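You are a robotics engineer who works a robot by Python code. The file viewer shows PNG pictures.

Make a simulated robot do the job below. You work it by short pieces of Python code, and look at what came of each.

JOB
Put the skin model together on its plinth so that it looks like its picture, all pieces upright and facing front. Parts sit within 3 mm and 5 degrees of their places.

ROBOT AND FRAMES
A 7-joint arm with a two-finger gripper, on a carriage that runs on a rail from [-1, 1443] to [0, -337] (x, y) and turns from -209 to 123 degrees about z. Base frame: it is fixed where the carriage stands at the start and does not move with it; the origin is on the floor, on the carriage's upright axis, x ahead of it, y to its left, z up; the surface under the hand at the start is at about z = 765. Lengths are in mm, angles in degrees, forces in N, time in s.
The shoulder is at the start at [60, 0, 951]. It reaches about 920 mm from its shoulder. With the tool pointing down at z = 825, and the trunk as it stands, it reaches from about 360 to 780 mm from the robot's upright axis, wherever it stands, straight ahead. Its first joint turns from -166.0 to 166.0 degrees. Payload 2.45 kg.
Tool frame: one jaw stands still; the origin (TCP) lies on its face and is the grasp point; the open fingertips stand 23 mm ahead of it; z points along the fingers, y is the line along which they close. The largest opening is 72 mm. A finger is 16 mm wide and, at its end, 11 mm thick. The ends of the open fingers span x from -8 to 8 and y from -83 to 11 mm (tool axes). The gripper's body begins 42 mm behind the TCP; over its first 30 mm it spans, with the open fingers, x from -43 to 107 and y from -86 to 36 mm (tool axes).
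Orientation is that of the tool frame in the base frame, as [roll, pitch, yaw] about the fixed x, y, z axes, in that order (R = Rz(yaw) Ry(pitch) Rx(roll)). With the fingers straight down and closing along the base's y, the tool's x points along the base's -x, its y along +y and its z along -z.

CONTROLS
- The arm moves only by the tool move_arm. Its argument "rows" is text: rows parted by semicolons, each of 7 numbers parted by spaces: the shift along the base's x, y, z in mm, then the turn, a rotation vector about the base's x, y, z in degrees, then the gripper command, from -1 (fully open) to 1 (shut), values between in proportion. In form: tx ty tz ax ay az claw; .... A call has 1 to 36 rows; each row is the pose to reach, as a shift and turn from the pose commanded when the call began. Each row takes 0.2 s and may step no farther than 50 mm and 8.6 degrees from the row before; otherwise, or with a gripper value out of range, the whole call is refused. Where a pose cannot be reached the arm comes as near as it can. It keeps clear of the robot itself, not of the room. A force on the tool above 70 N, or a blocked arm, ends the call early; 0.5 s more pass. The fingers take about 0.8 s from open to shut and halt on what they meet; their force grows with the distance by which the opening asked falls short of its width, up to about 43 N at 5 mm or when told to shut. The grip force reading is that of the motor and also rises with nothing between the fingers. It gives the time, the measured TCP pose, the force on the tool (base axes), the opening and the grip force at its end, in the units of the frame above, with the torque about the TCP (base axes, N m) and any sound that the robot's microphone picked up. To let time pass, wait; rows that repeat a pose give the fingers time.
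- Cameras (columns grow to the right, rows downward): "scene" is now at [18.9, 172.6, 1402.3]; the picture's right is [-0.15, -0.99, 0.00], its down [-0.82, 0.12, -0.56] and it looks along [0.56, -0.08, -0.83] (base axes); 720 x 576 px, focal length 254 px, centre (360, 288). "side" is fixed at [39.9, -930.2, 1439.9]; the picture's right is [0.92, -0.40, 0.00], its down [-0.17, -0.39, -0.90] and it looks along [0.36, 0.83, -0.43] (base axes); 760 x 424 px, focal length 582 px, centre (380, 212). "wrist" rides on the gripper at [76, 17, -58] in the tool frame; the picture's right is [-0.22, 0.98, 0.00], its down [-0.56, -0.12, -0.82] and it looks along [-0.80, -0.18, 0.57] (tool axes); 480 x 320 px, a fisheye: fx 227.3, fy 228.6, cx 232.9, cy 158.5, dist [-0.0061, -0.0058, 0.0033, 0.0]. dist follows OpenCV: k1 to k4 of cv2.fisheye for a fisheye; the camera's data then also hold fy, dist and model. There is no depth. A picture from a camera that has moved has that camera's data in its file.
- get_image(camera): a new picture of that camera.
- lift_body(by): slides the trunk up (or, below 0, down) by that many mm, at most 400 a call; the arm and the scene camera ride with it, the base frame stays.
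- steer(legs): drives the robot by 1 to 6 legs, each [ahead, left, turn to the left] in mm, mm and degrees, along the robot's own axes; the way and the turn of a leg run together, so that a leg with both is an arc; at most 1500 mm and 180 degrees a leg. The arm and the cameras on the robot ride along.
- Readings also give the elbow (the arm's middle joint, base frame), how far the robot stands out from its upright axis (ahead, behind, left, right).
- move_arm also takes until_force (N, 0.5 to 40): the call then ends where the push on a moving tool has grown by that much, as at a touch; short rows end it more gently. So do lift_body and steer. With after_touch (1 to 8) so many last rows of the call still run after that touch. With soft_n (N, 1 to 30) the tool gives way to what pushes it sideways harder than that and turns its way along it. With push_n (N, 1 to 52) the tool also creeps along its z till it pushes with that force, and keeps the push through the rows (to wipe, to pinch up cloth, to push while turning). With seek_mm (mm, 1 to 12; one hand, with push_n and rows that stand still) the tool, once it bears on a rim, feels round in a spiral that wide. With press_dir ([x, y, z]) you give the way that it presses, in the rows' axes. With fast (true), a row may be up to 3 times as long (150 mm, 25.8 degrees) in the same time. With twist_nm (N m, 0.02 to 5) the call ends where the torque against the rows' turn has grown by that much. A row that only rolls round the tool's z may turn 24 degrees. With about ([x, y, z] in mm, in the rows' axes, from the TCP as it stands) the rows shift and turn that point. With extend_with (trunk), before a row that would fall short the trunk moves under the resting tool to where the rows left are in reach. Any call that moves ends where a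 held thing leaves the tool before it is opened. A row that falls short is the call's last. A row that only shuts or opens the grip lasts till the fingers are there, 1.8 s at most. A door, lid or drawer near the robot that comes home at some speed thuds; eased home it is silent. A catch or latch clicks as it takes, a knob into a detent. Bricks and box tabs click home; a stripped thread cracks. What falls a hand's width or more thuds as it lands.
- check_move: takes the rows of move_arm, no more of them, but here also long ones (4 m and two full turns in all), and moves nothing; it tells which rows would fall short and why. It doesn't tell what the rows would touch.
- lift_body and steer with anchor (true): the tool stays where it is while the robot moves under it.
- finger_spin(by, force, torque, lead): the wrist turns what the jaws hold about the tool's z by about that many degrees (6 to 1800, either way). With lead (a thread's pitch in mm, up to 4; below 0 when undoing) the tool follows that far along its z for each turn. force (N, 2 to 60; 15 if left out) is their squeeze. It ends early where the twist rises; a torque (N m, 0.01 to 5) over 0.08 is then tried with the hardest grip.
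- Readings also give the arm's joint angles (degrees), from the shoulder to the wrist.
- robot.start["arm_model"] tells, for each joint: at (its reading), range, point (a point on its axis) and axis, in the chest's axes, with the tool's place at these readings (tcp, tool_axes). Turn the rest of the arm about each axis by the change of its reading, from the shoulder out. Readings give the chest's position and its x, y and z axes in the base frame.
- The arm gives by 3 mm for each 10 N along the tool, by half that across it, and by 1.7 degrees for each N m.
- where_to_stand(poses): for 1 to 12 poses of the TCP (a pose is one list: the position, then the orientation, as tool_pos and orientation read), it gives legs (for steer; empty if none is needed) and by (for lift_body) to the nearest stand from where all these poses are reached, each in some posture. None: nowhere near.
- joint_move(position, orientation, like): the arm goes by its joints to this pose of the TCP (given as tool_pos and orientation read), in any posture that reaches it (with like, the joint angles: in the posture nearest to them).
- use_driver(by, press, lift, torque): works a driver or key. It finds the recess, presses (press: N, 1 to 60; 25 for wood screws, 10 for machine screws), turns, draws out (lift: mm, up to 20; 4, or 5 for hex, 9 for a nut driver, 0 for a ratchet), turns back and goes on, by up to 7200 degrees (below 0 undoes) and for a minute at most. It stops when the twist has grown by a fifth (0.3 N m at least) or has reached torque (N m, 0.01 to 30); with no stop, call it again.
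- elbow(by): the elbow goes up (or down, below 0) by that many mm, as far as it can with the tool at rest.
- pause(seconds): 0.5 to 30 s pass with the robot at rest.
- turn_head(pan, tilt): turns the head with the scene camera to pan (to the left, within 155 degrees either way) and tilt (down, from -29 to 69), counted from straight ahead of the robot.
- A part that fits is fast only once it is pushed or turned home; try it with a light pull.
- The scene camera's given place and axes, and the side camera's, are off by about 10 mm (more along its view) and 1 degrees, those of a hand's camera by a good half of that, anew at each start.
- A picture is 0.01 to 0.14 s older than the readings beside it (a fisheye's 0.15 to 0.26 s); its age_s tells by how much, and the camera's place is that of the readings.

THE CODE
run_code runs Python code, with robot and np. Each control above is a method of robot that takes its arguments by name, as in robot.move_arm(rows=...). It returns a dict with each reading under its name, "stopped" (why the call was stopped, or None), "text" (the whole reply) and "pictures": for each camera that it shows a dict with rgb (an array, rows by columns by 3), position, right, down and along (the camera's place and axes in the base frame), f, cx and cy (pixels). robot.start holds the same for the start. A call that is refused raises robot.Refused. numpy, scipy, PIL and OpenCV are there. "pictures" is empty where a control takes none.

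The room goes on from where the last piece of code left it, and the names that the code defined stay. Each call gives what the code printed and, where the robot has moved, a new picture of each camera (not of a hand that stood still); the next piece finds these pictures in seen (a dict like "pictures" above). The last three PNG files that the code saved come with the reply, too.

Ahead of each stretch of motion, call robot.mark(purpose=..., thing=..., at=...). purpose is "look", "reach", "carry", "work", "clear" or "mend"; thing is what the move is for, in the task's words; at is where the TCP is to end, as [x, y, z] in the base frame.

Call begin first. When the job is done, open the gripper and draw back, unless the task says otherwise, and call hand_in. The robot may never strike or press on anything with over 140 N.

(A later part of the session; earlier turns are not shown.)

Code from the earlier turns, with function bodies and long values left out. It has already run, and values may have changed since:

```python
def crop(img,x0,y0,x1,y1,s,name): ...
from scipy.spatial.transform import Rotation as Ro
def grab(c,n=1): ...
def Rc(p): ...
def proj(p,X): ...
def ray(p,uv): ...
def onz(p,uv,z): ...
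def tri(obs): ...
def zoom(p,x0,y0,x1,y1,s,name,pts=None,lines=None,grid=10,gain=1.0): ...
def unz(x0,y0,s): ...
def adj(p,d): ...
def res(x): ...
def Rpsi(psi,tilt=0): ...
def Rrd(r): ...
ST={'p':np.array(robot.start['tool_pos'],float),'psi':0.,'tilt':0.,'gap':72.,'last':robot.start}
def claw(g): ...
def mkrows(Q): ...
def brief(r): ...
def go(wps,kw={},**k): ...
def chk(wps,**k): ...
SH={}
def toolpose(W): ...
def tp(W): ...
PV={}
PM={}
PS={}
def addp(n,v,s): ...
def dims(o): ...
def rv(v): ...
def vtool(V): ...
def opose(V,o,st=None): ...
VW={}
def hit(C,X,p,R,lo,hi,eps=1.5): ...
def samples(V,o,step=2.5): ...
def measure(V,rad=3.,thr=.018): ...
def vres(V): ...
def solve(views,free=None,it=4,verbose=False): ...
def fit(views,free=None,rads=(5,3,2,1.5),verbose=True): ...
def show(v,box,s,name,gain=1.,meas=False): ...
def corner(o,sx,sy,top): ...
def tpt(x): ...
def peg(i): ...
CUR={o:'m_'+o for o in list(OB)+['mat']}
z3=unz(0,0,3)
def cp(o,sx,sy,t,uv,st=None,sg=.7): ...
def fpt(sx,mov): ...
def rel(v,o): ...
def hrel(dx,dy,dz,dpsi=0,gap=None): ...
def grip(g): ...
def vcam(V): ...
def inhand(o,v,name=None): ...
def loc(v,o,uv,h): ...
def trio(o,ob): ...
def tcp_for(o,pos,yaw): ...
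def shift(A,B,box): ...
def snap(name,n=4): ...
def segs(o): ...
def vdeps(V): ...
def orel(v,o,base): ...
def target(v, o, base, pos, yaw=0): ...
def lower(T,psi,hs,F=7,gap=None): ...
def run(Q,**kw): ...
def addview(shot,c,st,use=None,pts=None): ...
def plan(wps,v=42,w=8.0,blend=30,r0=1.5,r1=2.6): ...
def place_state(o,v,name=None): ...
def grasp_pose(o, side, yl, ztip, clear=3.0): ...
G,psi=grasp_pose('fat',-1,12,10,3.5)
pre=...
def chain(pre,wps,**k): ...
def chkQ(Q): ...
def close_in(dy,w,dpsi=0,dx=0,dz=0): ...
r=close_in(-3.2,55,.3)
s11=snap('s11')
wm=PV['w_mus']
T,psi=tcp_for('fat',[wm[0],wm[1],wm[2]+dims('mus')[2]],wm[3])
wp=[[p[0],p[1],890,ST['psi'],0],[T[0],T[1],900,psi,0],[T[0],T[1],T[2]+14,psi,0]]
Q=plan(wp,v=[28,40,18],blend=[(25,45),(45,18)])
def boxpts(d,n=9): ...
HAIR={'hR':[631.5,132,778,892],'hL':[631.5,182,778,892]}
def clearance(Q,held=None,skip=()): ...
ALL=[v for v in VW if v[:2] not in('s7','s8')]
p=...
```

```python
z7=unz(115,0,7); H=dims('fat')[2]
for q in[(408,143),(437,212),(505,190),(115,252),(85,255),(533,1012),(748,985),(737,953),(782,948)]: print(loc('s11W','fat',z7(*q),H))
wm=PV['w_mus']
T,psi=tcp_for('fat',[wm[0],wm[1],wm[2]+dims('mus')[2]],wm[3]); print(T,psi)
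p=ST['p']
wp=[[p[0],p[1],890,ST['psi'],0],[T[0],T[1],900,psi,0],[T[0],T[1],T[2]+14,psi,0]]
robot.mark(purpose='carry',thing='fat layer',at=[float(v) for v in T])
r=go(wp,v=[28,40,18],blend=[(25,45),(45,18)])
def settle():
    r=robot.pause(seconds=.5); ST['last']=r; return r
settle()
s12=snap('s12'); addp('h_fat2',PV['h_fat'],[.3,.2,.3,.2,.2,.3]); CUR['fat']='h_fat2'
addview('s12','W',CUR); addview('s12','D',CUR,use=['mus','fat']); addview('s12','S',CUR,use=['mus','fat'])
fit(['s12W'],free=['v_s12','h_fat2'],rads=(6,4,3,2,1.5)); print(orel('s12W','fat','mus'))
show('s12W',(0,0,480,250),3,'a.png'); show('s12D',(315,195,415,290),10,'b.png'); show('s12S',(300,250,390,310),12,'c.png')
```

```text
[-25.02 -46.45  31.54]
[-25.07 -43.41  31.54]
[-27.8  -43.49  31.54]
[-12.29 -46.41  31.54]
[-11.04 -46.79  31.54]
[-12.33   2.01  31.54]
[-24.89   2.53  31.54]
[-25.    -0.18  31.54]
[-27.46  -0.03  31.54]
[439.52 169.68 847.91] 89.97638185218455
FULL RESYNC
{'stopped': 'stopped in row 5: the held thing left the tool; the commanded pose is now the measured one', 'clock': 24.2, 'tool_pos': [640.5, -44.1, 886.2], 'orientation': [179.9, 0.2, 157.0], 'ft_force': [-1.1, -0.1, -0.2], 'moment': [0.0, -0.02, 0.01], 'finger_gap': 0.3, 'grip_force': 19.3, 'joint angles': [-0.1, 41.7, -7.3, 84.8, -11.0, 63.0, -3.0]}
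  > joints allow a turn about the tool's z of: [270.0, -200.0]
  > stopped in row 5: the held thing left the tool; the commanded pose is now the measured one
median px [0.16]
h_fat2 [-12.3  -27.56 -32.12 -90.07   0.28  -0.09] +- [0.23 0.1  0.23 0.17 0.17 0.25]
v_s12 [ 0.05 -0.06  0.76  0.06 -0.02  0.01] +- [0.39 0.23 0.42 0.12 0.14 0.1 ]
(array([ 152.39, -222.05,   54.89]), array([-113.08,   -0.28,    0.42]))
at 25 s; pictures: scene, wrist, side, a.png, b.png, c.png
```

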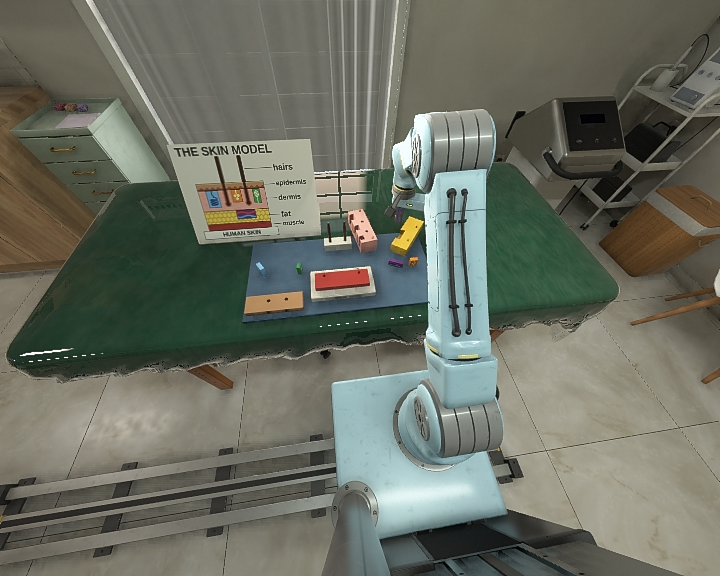

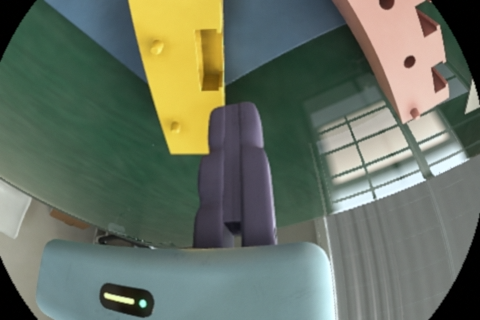

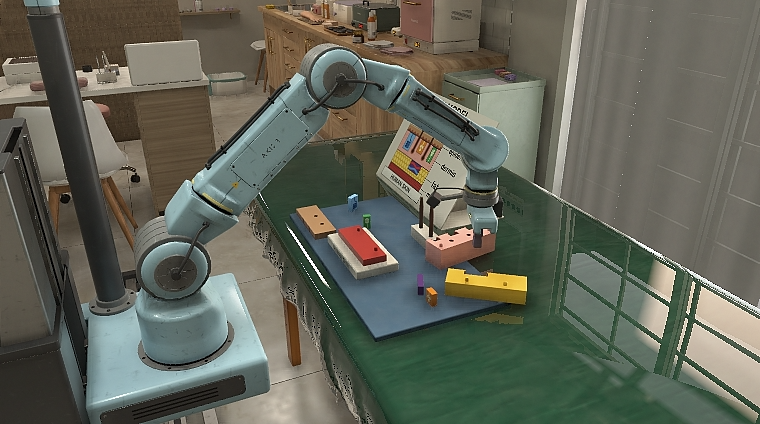

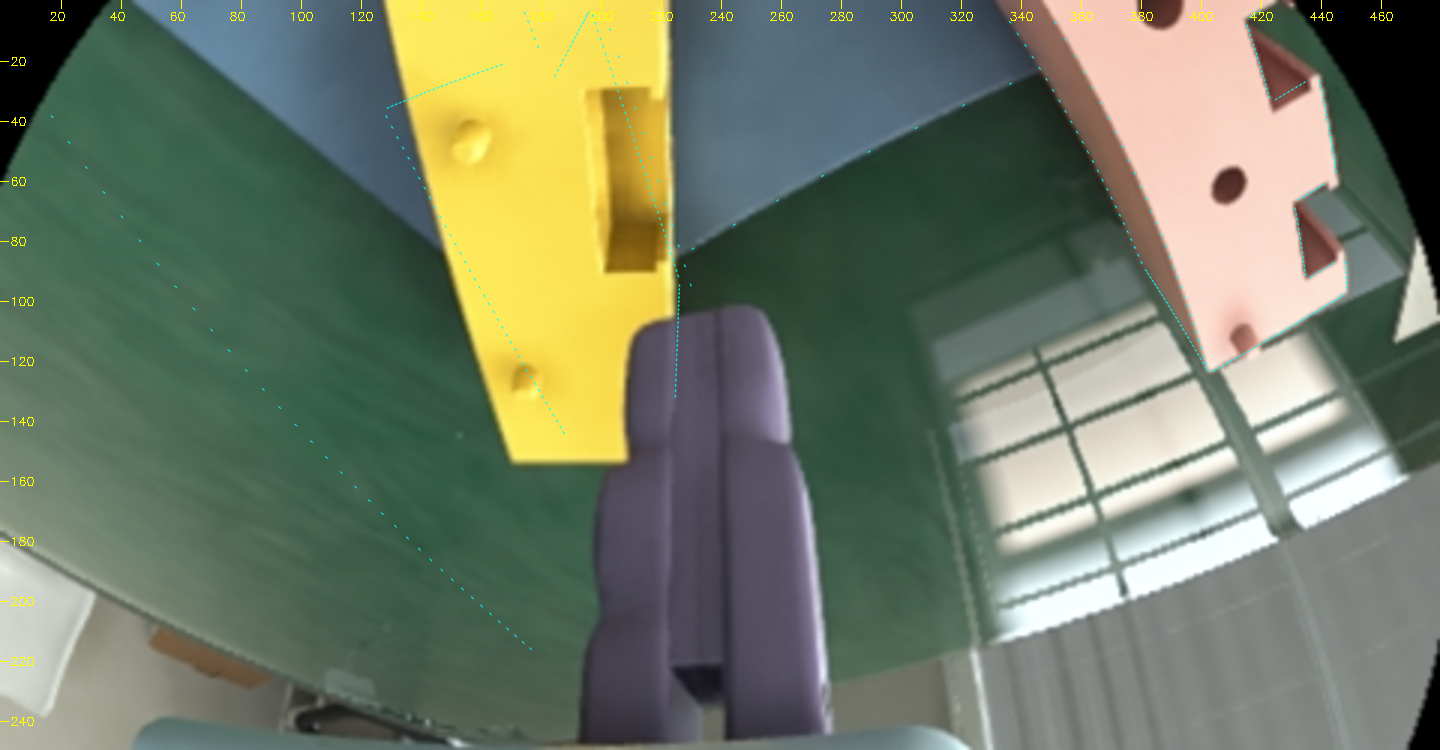

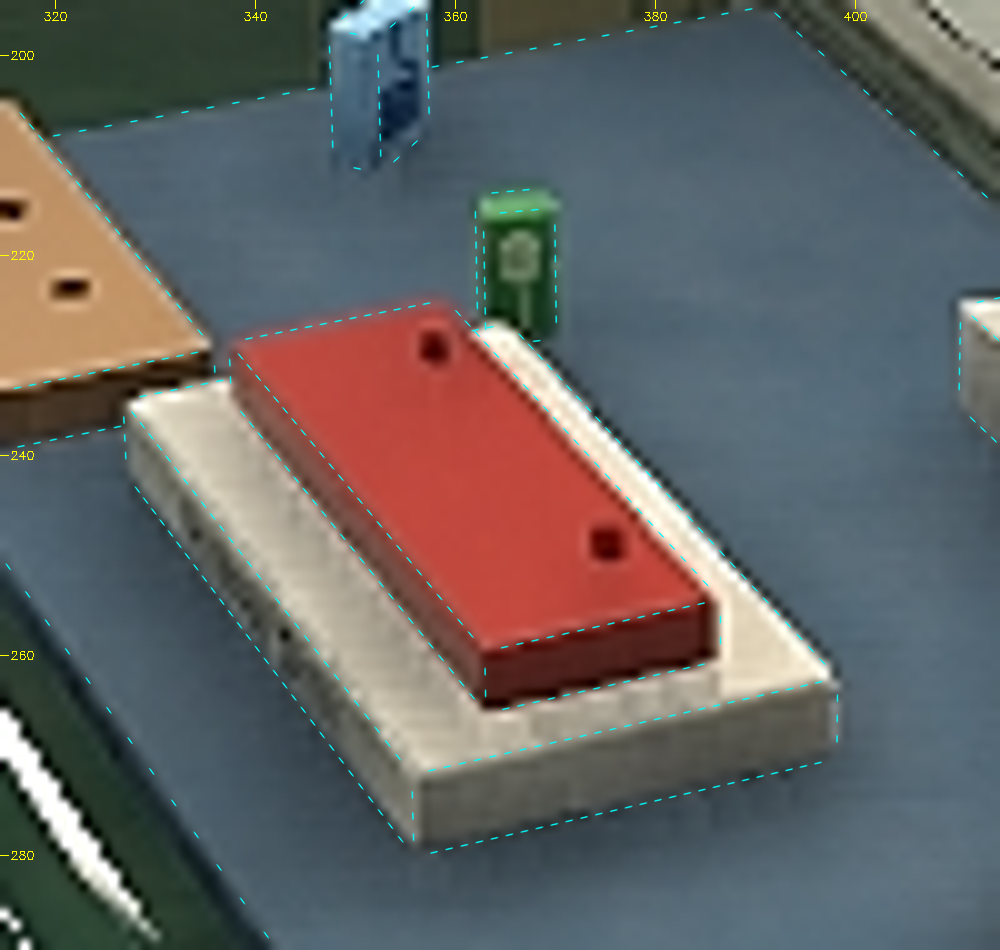

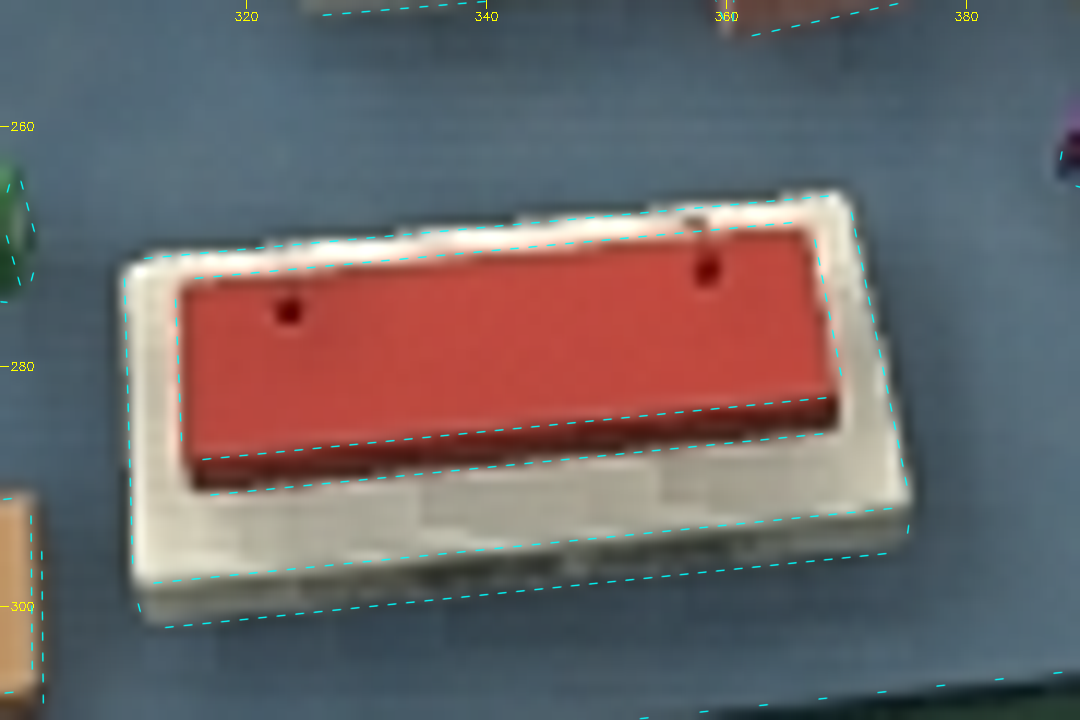

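```python
addp('m_fat2',PV['m_fat']+[5,-3,0],[10,10,10]); CUR['fat']='m_fat2'
addview('s12','W',CUR,pts=[cp('fat',1,1,1,z3(511,463),'m_fat2')]); addview('s12','D',CUR,use=['fat','mus','plinth','ves','ora']); addview('s12','S',CUR,use=['mus','der','plinth'])
solve(['s12W'],free=['m_fat2']); print(PV['m_fat2'])
PV['n_der'][4:6]=[-9.3,24.6]
fit(['s12W','s12D'],free=['v_s12','m_fat2'],rads=(6,4,3,2,1.5))
show('s12W',(0,0,480,250),3,'a.png'); show('s12D',(400,240,540,330),8,'b.png'); zoom(s12['W'],370,0,470,130,8,'c.png')
print(ST)
```

```text
[ 641.62  -86.16 -127.88]
median px [0.15 0.15]
v_s12 [ 0.23 -0.18  0.96  0.03  0.04  0.13] +- [0.26 0.19 0.17 0.08 0.11 0.07]
m_fat2 [ 639.98  -86.85 -126.51] +- [0.24 0.2  0.13]
{'p': array([643.43, -42.91, 887.98]), 'psi': -23.0, 'tilt': 0.0, 'gap': 0.0, 'last': {'stopped': None, 'text': 'clock: 24.8\ntool_pos: [640.4, -44.1, 886.6]\norientation: [179.9, 0.0, 156.8]\nft_force: [-0.3, -0.2, 0.1]\nmean force: [-0.21, -0.07, -0.14]\nmoment: [-0.01, 0.0, -0.02]\nfinger_gap: 0.3\ngrip_force: 33.7\njoint angles: [-0.1, 41.7, -7.3, 84.7, -11.0, 63.1, -3.0]\nelbow: [356.2, -2.3, 1229.3]\ntrunk travel left (down, up): [-434.0, 156.0]\nrobot x, y, heading: [2.3, 2.0, -0.1]\nstands out: [700.0, 228.0, 1653.0, 547.0]\nchest position: [-0.2, 2.1, 950.5]\nchest axes: [[1.0, 0.0, 0.0], [0.0, 1.0, 0.0], [0.0, 0.0, 1.0]]\nhead pan, tilt: [-8.7, 55.7]', 'clock': 24.8, 'tool_pos': [640.4, -44.1, 886.6], 'orientation': [179.9, 0.0, 156.8], 'ft_force': [-0.3, -0.2, 0.1], 'mean force': [-0.21, -0.07, -0.14], 'moment': [-0.01, 0.0, -0.02], 'finger_gap': 0.3, 'grip_force': 33.7, 'joint angles': [-0.1, 41.7, -7.3, 84.7, -11.0, 63.1, -3.0], 'elbow': [356.2, -2.3, 1229.3], 'trunk travel left (down, up)': [-434.0, 156.0], 'robot x, y, heading': [2.3, 2.0, -0.1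], 'stands out': [700.0, 228.0, 1653.0, 547.0], 'chest position': [-0.2, 2.1, 950.5], 'chest axes': [[1.0, 0.0, 0.0], [0.0, 1.0, 0.0], [0.0, 0.0, 1.0]], 'head pan, tilt': [-8.7, 55.7], 'pictures': {}}}
at 25 s; pictures: a.png, b.png, c.png
```

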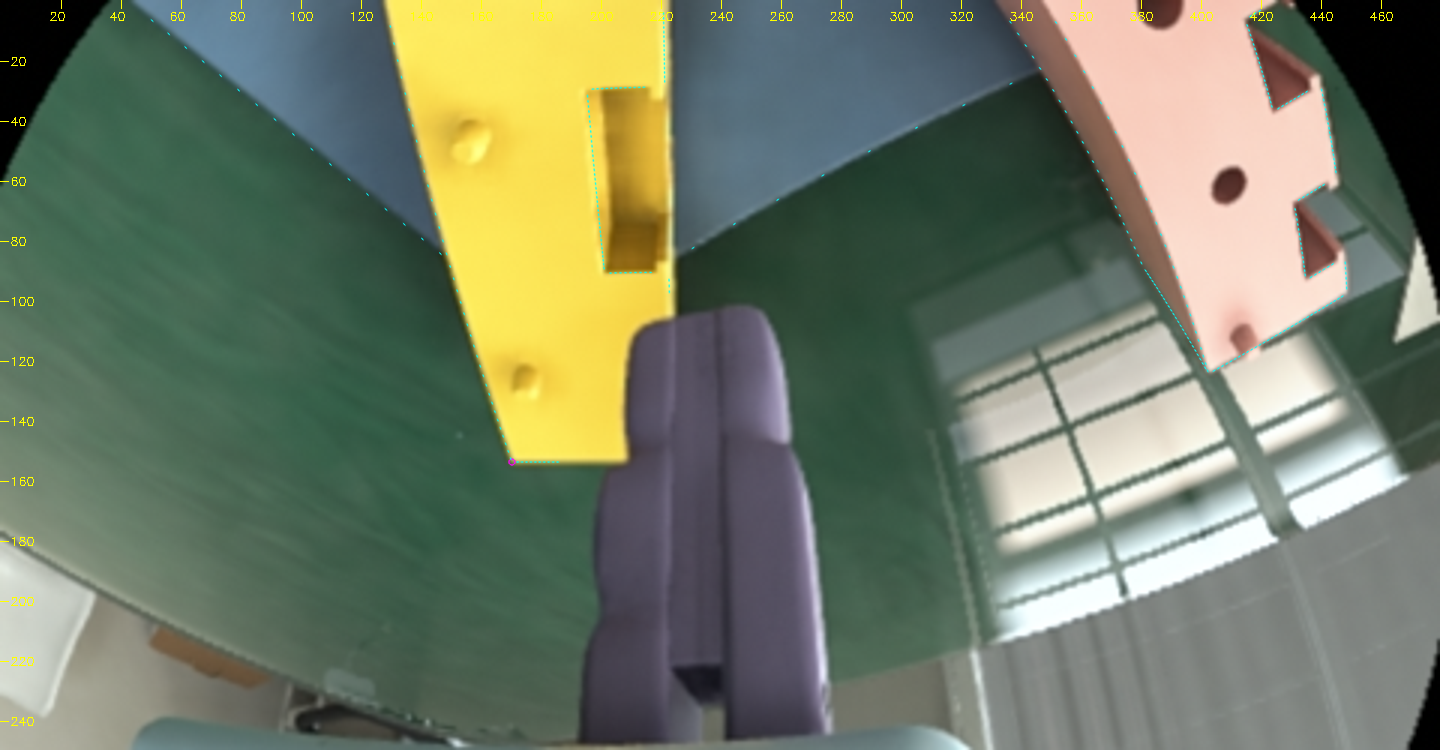

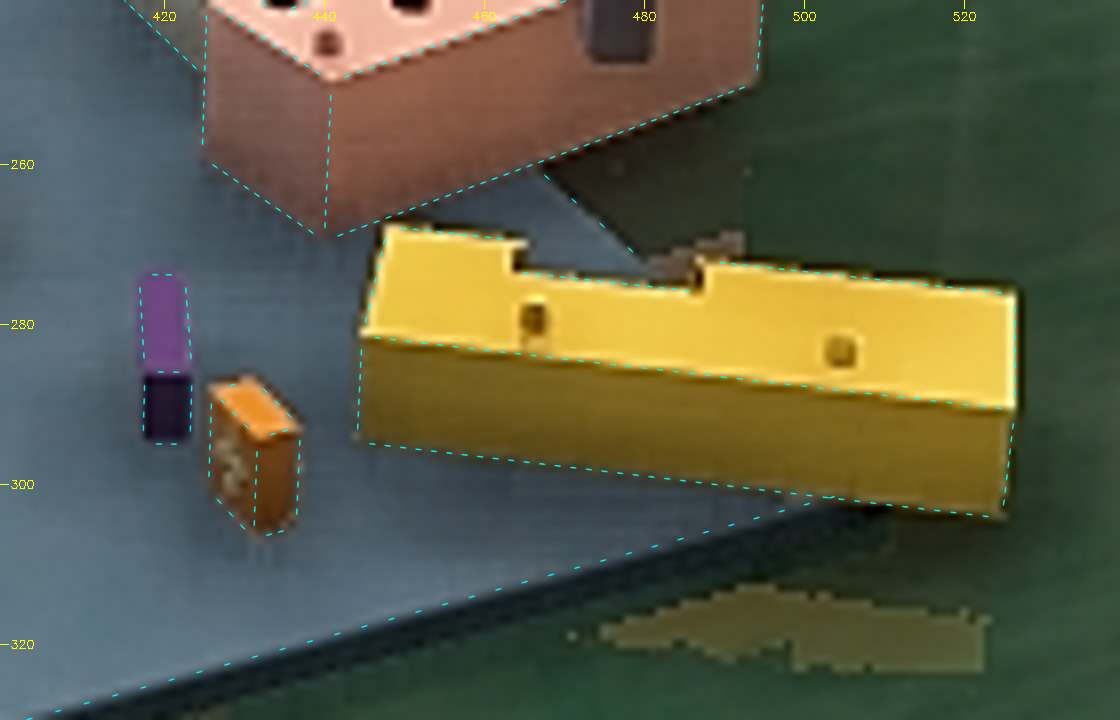

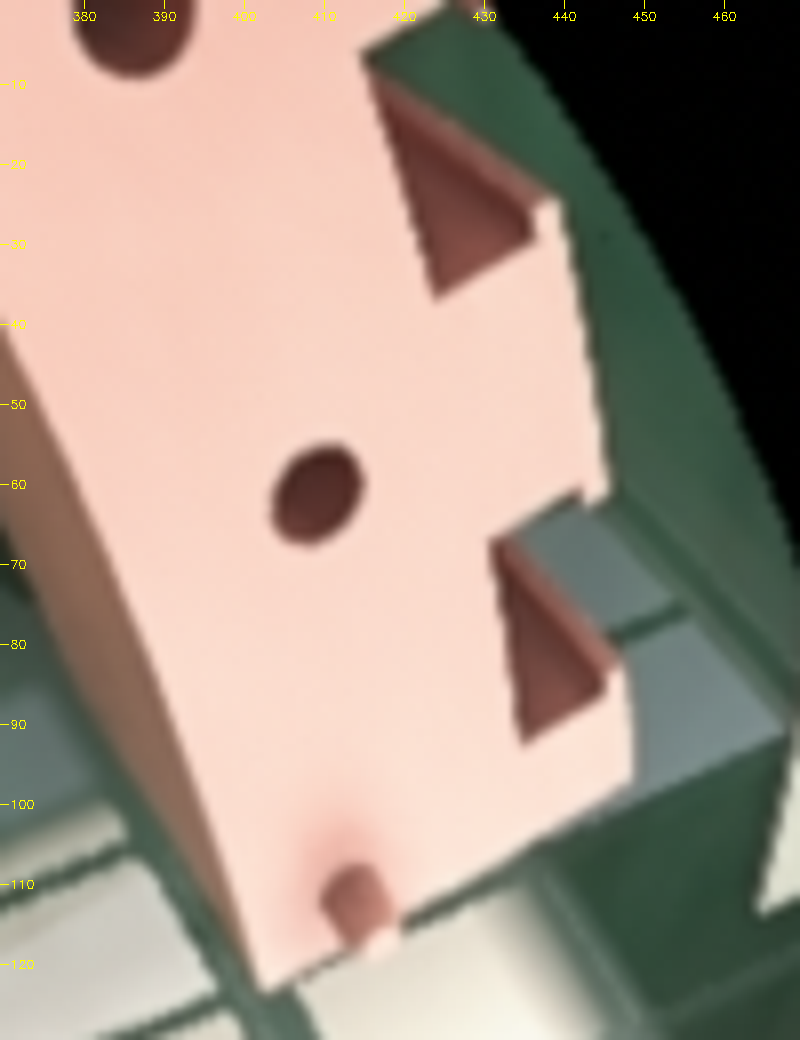

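```python
def resync(v):
    p,R=vtool(VW[v]); ST['p']=p.copy(); ST['psi']=float((Ro.from_matrix(R).as_euler('xyz',degrees=True)[2]%360)-180); SH[VW[v]['shot']]['cmd']=[*ST['p'],ST['psi']]
resync('s12W'); print(ST['p'],ST['psi'])
G,psi=grasp_pose('fat',-1,8.5,4.5,3.5); print(G,psi)
robot.mark(purpose='mend',thing='fat layer',at=[float(v) for v in G])
Q=plan([[G[0],G[1],858,psi,66],[*G,psi,66]],v=[30,20],blend=[(10,15)]); print(Q)
r=run(Q); assert not r['stopped'] and abs(r['ft_force'][2])<3
r=close_in(-3.0,55); assert 52<r['finger_gap']<57
p=ST['p'].copy()
r=go([[p[0],p[1],p[2]+15,psi,0]],v=8,r1=1.5)
s13=snap('s13'); addp('h_fat3',[-8.5,-27.13,-27.3,-90.1,.1,0],[3,.3,3,.2,.3,.5]); CUR['fat']='h_fat3'
addview('s13','W',CUR); PS['v_s13'][2]=4; fit(['s13W'],free=['v_s13','h_fat3'],rads=(6,4,3,2,1.5)); show('s13W',(0,0,480,250),3,'a.png')
```

```text
[640.82 -44.56 887.94] -23.01164409564319
[665.26 -66.99 805.6 ] -36.50867712854921
[[642.79 -46.37 885.52 -24.1    5.32   0.  ]
 [648.2  -51.34 878.89 -27.09  19.95   0.  ]
 [654.11 -56.76 871.65 -30.35  35.9    0.  ]
 [660.02 -62.18 864.39 -33.62  51.86   0.  ]
 [665.   -66.75 849.06 -36.37  65.31   0.  ]
 [665.26 -66.99 831.13 -36.51  66.     0.  ]
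 [665.26 -66.99 815.17 -36.51  66.     0.  ]
 [665.26 -66.99 807.29 -36.51  66.     0.  ]
 [665.26 -66.99 805.6  -36.51  66.     0.  ]]
{'stopped': None, 'clock': 26.8, 'tool_pos': [665.0, -67.4, 804.1], 'orientation': [-180.0, -0.2, 143.7], 'ft_force': [-0.5, -0.1, -0.7], 'moment': [-0.01, -0.06, 0.01], 'finger_gap': 65.5, 'grip_force': 0.1, 'joint angles': [0.8, 52.0, -9.6, 80.0, -5.1, 57.2, 7.6]}
  > joints allow a turn about the tool's z of: [250.0, -210.0]
{'stopped': None, 'clock': 28.3, 'tool_pos': [662.9, -68.7, 804.3], 'orientation': [179.9, -0.1, 143.7], 'ft_force': [1.0, -0.2, 1.4], 'moment': [0.07, 0.21, 0.0], 'finger_gap': 54.7, 'grip_force': 42.2, 'joint angles': [1.0, 51.6, -9.6, 80.9, -4.9, 56.5, 7.5]}
  > joints allow a turn about the tool's z of: [250.0, -210.0]
{'stopped': None, 'clock': 29.6, 'tool_pos': [663.7, -69.4, 820.2], 'orientation': [179.7, 0.3, 143.7], 'ft_force': [-0.1, 0.8, -2.6], 'moment': [0.06, -0.02, 0.02], 'finger_gap': 54.7, 'grip_force': 42.4, 'joint angles': [0.9, 50.3, -9.8, 80.7, -5.4, 57.8, 7.2]}
  > joints allow a turn about the tool's z of: [250.0, -210.0]
median px [0.18]
h_fat3 [ -8.07 -27.04 -26.8  -90.     0.79  -0.2 ] +- [0.1  0.07 0.08 0.09 0.11 0.07]
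v_s13 [-1.4  -0.05  0.78  0.04  0.07 -0.09] +- [0.51 0.38 0.45 0.17 0.18 0.14]
at 30 s; pictures: scene, wrist, side, a.png
```

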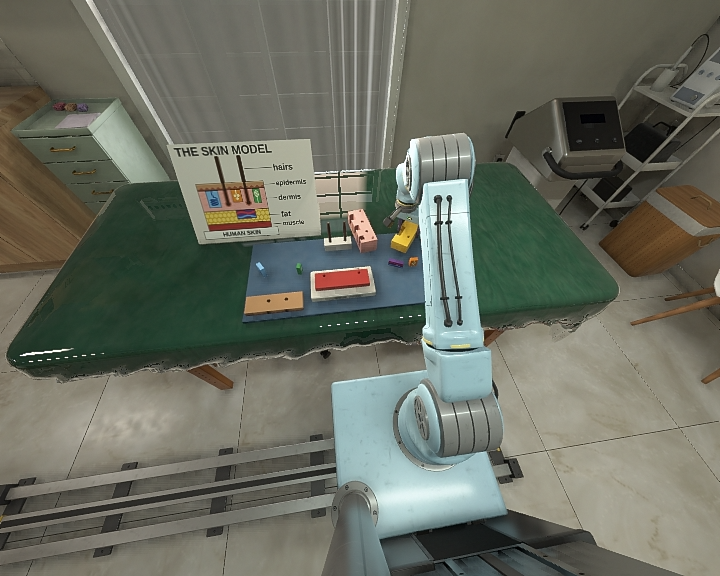

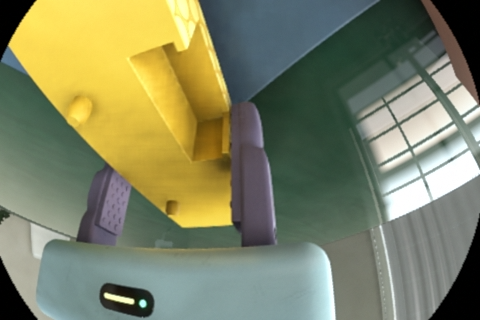

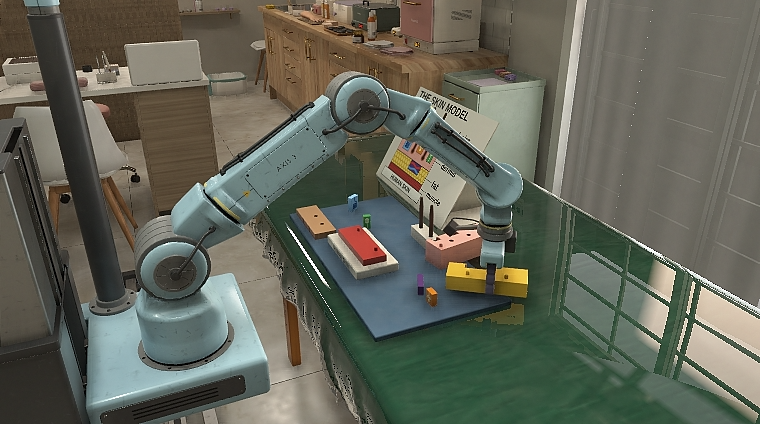

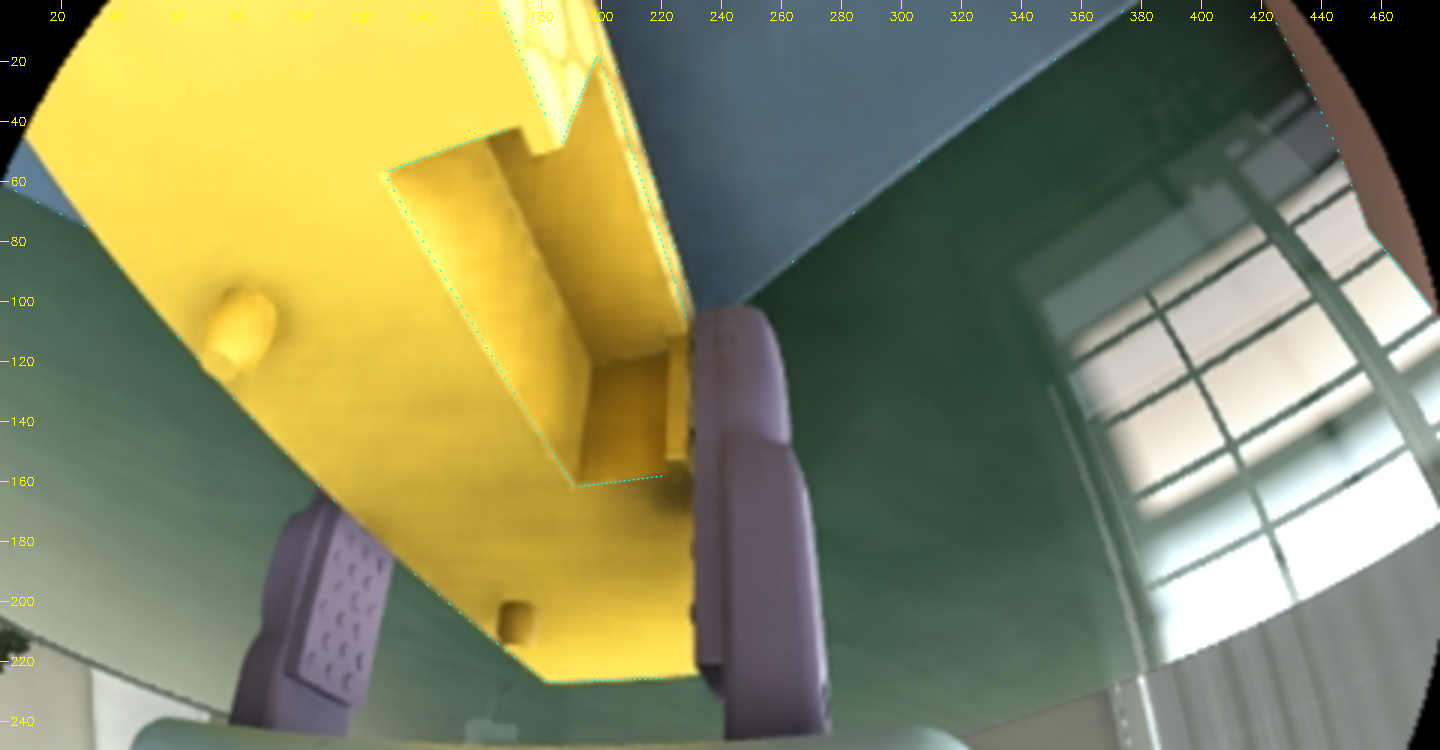

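```python
wm=PV['w_mus']
T,psi=tcp_for('fat',[wm[0],wm[1],wm[2]+dims('mus')[2]],wm[3]); print(T,psi)
p=ST['p']
wp=[[p[0],p[1],878,ST['psi'],0],[T[0],T[1],888,psi,0],[T[0],T[1],T[2]+14,psi,0]]
Q=plan(wp,v=[22,36,16],blend=[(25,45),(45,15)]); cl=clearance(Q,'fat'); assert min(v[0] for v in cl.values())>12
robot.mark(purpose='carry',thing='fat layer',at=[float(v) for v in T])
r=run(Q); assert not r['stopped']
settle()
s14=snap('s14'); addp('h_fat4',PV['h_fat3'],[.3,.2,.3,.2,.2,.3]); CUR['fat']='h_fat4'
addview('s14','W',CUR); addview('s14','D',CUR,use=['mus','fat']); addview('s14','S',CUR,use=['mus','fat'])
fit(['s14W'],free=['v_s14','h_fat4'],rads=(6,4,3,2,1.5)); print(orel('s14W','fat','mus'))
show('s14W',(0,0,480,250),3,'a.png'); show('s14D',(315,195,415,290),10,'b.png'); show('s14S',(300,250,390,310),12,'c.png')
```

```text
[439.62 165.67 842.6 ] 89.87606486323665
{'der': (27.4, 'held', 9.0), 'ora': (33.7, 'held', 1.25), 'hR': (33.1, 'held', 13.75), 'mus': (14.0, 'held', 22.0), 'plinth': (31.4, 'held', 22.0)}
{'stopped': None, 'clock': 34.3, 'tool_pos': [439.5, 167.0, 854.9], 'orientation': [-179.9, -0.1, -90.0], 'ft_force': [0.1, 0.3, -3.2], 'moment': [0.04, 0.08, 0.02], 'finger_gap': 54.7, 'grip_force': 42.5, 'joint angles': [-6.7, 28.1, 21.4, 122.8, -28.6, 37.2, -57.4]}
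  > joints allow a turn about the tool's z of: [360.0, -140.0]
median px [0.23]
h_fat4 [ -8.03 -27.29 -26.89 -90.09   0.67  -0.2 ] +- [0.1  0.08 0.08 0.08 0.1  0.08]
v_s14 [ 1.59 -1.14  0.58  0.15  0.04 -0.08] +- [0.09 0.22 0.19 0.08 0.06 0.04]
(array([ 1.64,  0.4 , 28.63]), array([-0.11,  0.65,  0.27]))
at 35 s; pictures: scene, wrist, side, a.png, b.png, c.png
```

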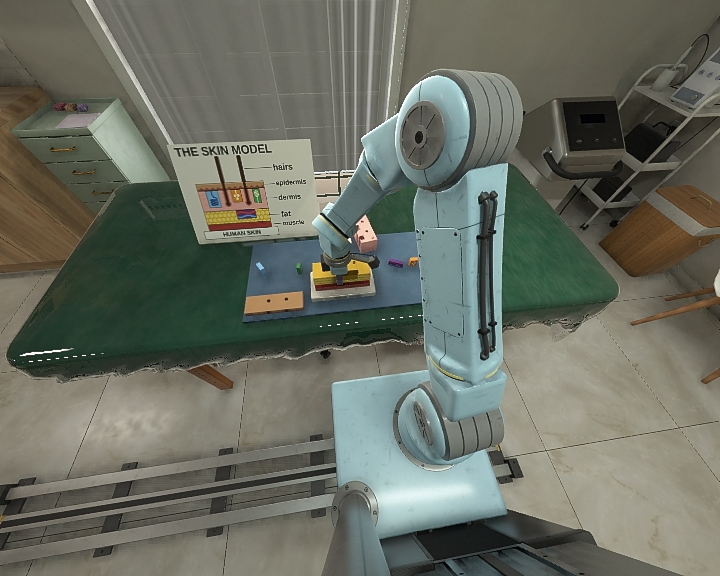

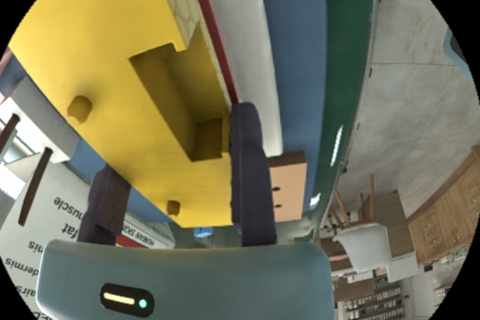

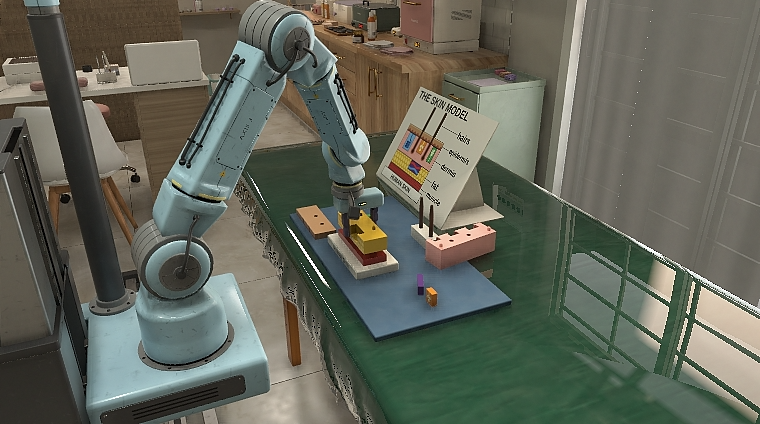

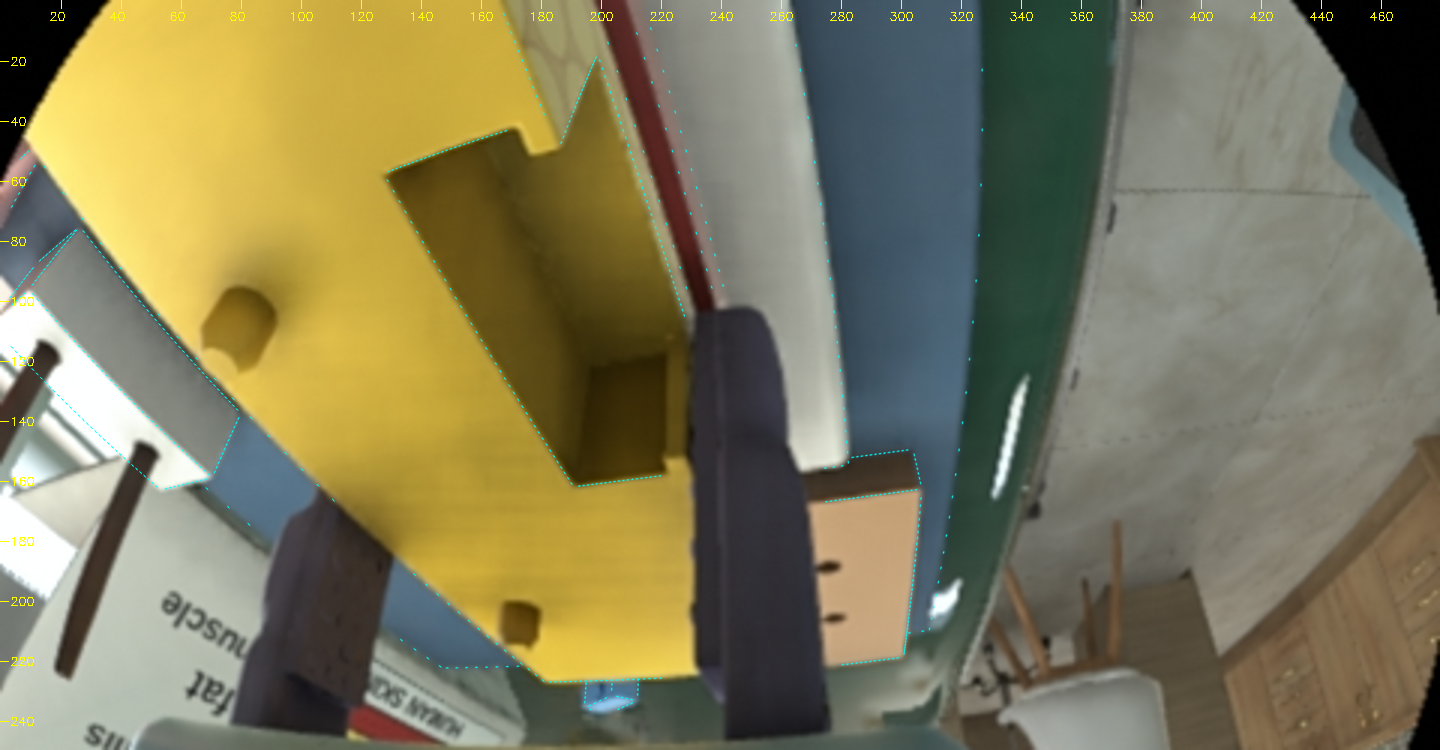

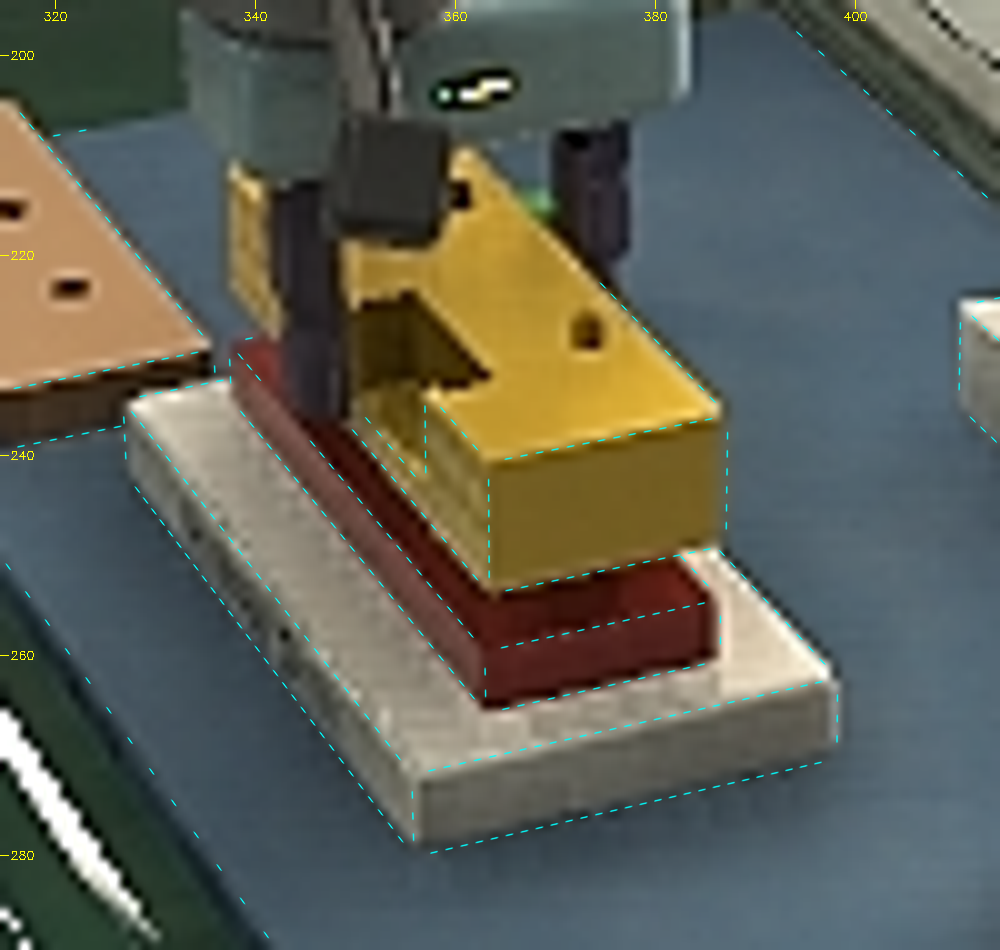

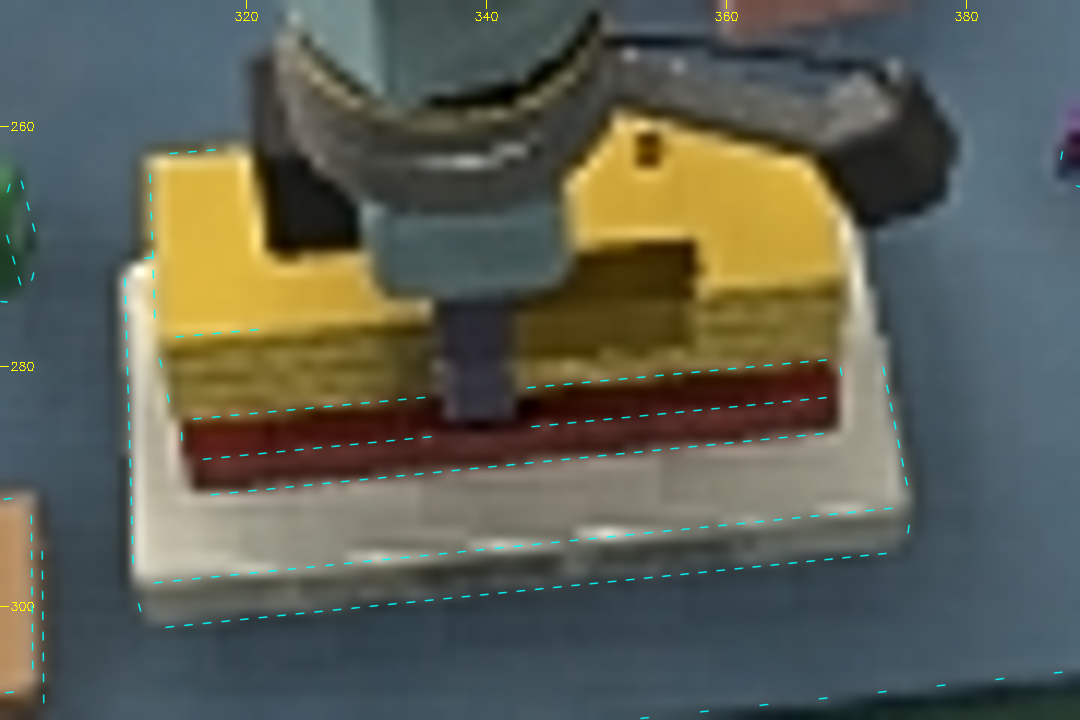

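```python
PV['lip'][1]=2.5; PM['lip'][1]=2.5
for V in VW.values(): V['lin']=(V['p']['rgb']/255.)**1.5
_av=addview
def addview(*a,**k):
    V=_av(*a,**k); V['lin']=V['lin']**1.5; return V
PS['h_fat4']=np.array([2,.3,2,.2,.5,.5]); PS['w_mus']=np.array([1,1,1,.3,.1,.1])
ALL=[v for v in VW if v[:2] not in('s7','s8')]
fit(ALL,rads=(2,1.5),verbose=['cW','zm','slab','w_mus','m_plinth','h_fat4','v_s14','n_fat','n_der','d_fat','d_ves','m_ves','m_epi','d_epi'])
print(orel('s14W','fat','mus'),orel('s14W','mus','plinth'))
T,psi=target('s14W','fat','mus',[0,0,dims('mus')[2]]); print(T,psi,ST['p'])
assert np.linalg.norm((T-ST['p'])[:2])<3
r=lower(T,psi,[12,10,8,6,3.5,1.5,0,-1.5,-3,-4.5],F=9)
s15=snap('s15'); addview('s15','W',CUR); addview('s15','D',CUR,use=['mus','fat'])
fit(['s15W','s15D'],free=['v_s15'],rads=(6,4,3,2,1.5)); print(orel('s15W','fat','mus'))
show('s15W',(0,0,480,250),3,'a.png'); zoom(s15['D'],315,195,415,290,10,'b.png')
```

```text
median px [0.13 0.12 0.08 0.08 0.11 0.12 0.11 0.1  0.18 0.18 0.09 0.18 0.14 0.15 0.14 0.13 0.1  0.14 0.15 0.19 0.14 0.09 0.12]
cW [-1.5  -0.14  2.18 -0.27  0.27  0.34] +- [0.33 0.22 0.57 0.07 0.08 0.1 ]
zm [778.05] +- [0.58]
m_plinth [466.04 158.21  -0.15] +- [0.34 0.41 0.09]
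d_fat [ 55.   160.    31.57] +- [4.   4.   0.09]
d_epi [ 55.  160.   15.7] +- [4.   4.   0.26]
m_epi [421.21 357.16  -0.07] +- [0.6  0.71 0.17]
d_ves [11.88 47.06 21.48] +- [0.17 0.4  0.16]
m_ves [524.85 -20.96 -25.25] +- [0.31 0.33 0.24]
slab [ 55.02 159.86] +- [0.09 0.21]
n_fat [-22.18  49.01  16.07  23.98] +- [0.2  0.12 0.05 0.19]
n_der [ 47.6   30.8   16.11  40.05  -9.3   24.35  16.13  30.15 -57.86  18.94  15.99  35.24] +- [0.33 0.57 0.27 0.39 0.22 0.36 0.19 0.28 0.14 0.2  0.4  0.26]
w_mus [466.44 158.14 800.41  -0.17  -0.01   0.03] +- [0.37 0.5  0.6  0.15 0.09 0.1 ]
h_fat4 [ -8.   -27.33 -26.97 -89.98   0.45  -0.23] +- [0.32 0.17 0.55 0.11 0.12 0.1 ]
v_s14 [ 1.28 -0.61  0.46  0.11  0.04 -0.07] +- [0.4  0.49 0.36 0.09 0.09 0.09]
(array([ 1.57,  0.34, 28.66]), array([0.05, 0.42, 0.26])) (array([ 0.39, -0.07, 22.36]), array([-0.02,  0.03, -0.01]))
[438.05 165.35 843.14] 89.82888181291096 [439.62 165.67 856.6 ]
{'stopped': "stopped in row 10: the force on the tool changed by as much as was asked; the commanded pose now lies on the row's line, as far along as the tool got", 'clock': 37.5, 'tool_pos': [437.2, 165.8, 842.8], 'orientation': [-179.9, -0.2, -90.0], 'ft_force': [-0.3, 0.0, -0.6], 'moment': [-0.07, 0.06, -0.02], 'finger_gap': 54.7, 'grip_force': 41.6, 'joint angles': [-7.7, 29.4, 20.3, 123.7, -29.2, 34.8, -55.5]}
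  > joints allow a turn about the tool's z of: [360.0, -140.0]
  > stopped in row 10: the force on the tool changed by as much as was asked; the commanded pose now lies on the row's line, as far along as the tool got
median px [0.16 0.18]
v_s15 [ 1.04 -0.56  0.72  0.1   0.16 -0.04] +- [0.1  0.22 0.17 0.07 0.06 0.04]
(array([-0.58, -0.71, 15.98]), array([0.07, 0.52, 0.23]))
at 37 s; pictures: scene, wrist, side, a.png, b.png
```

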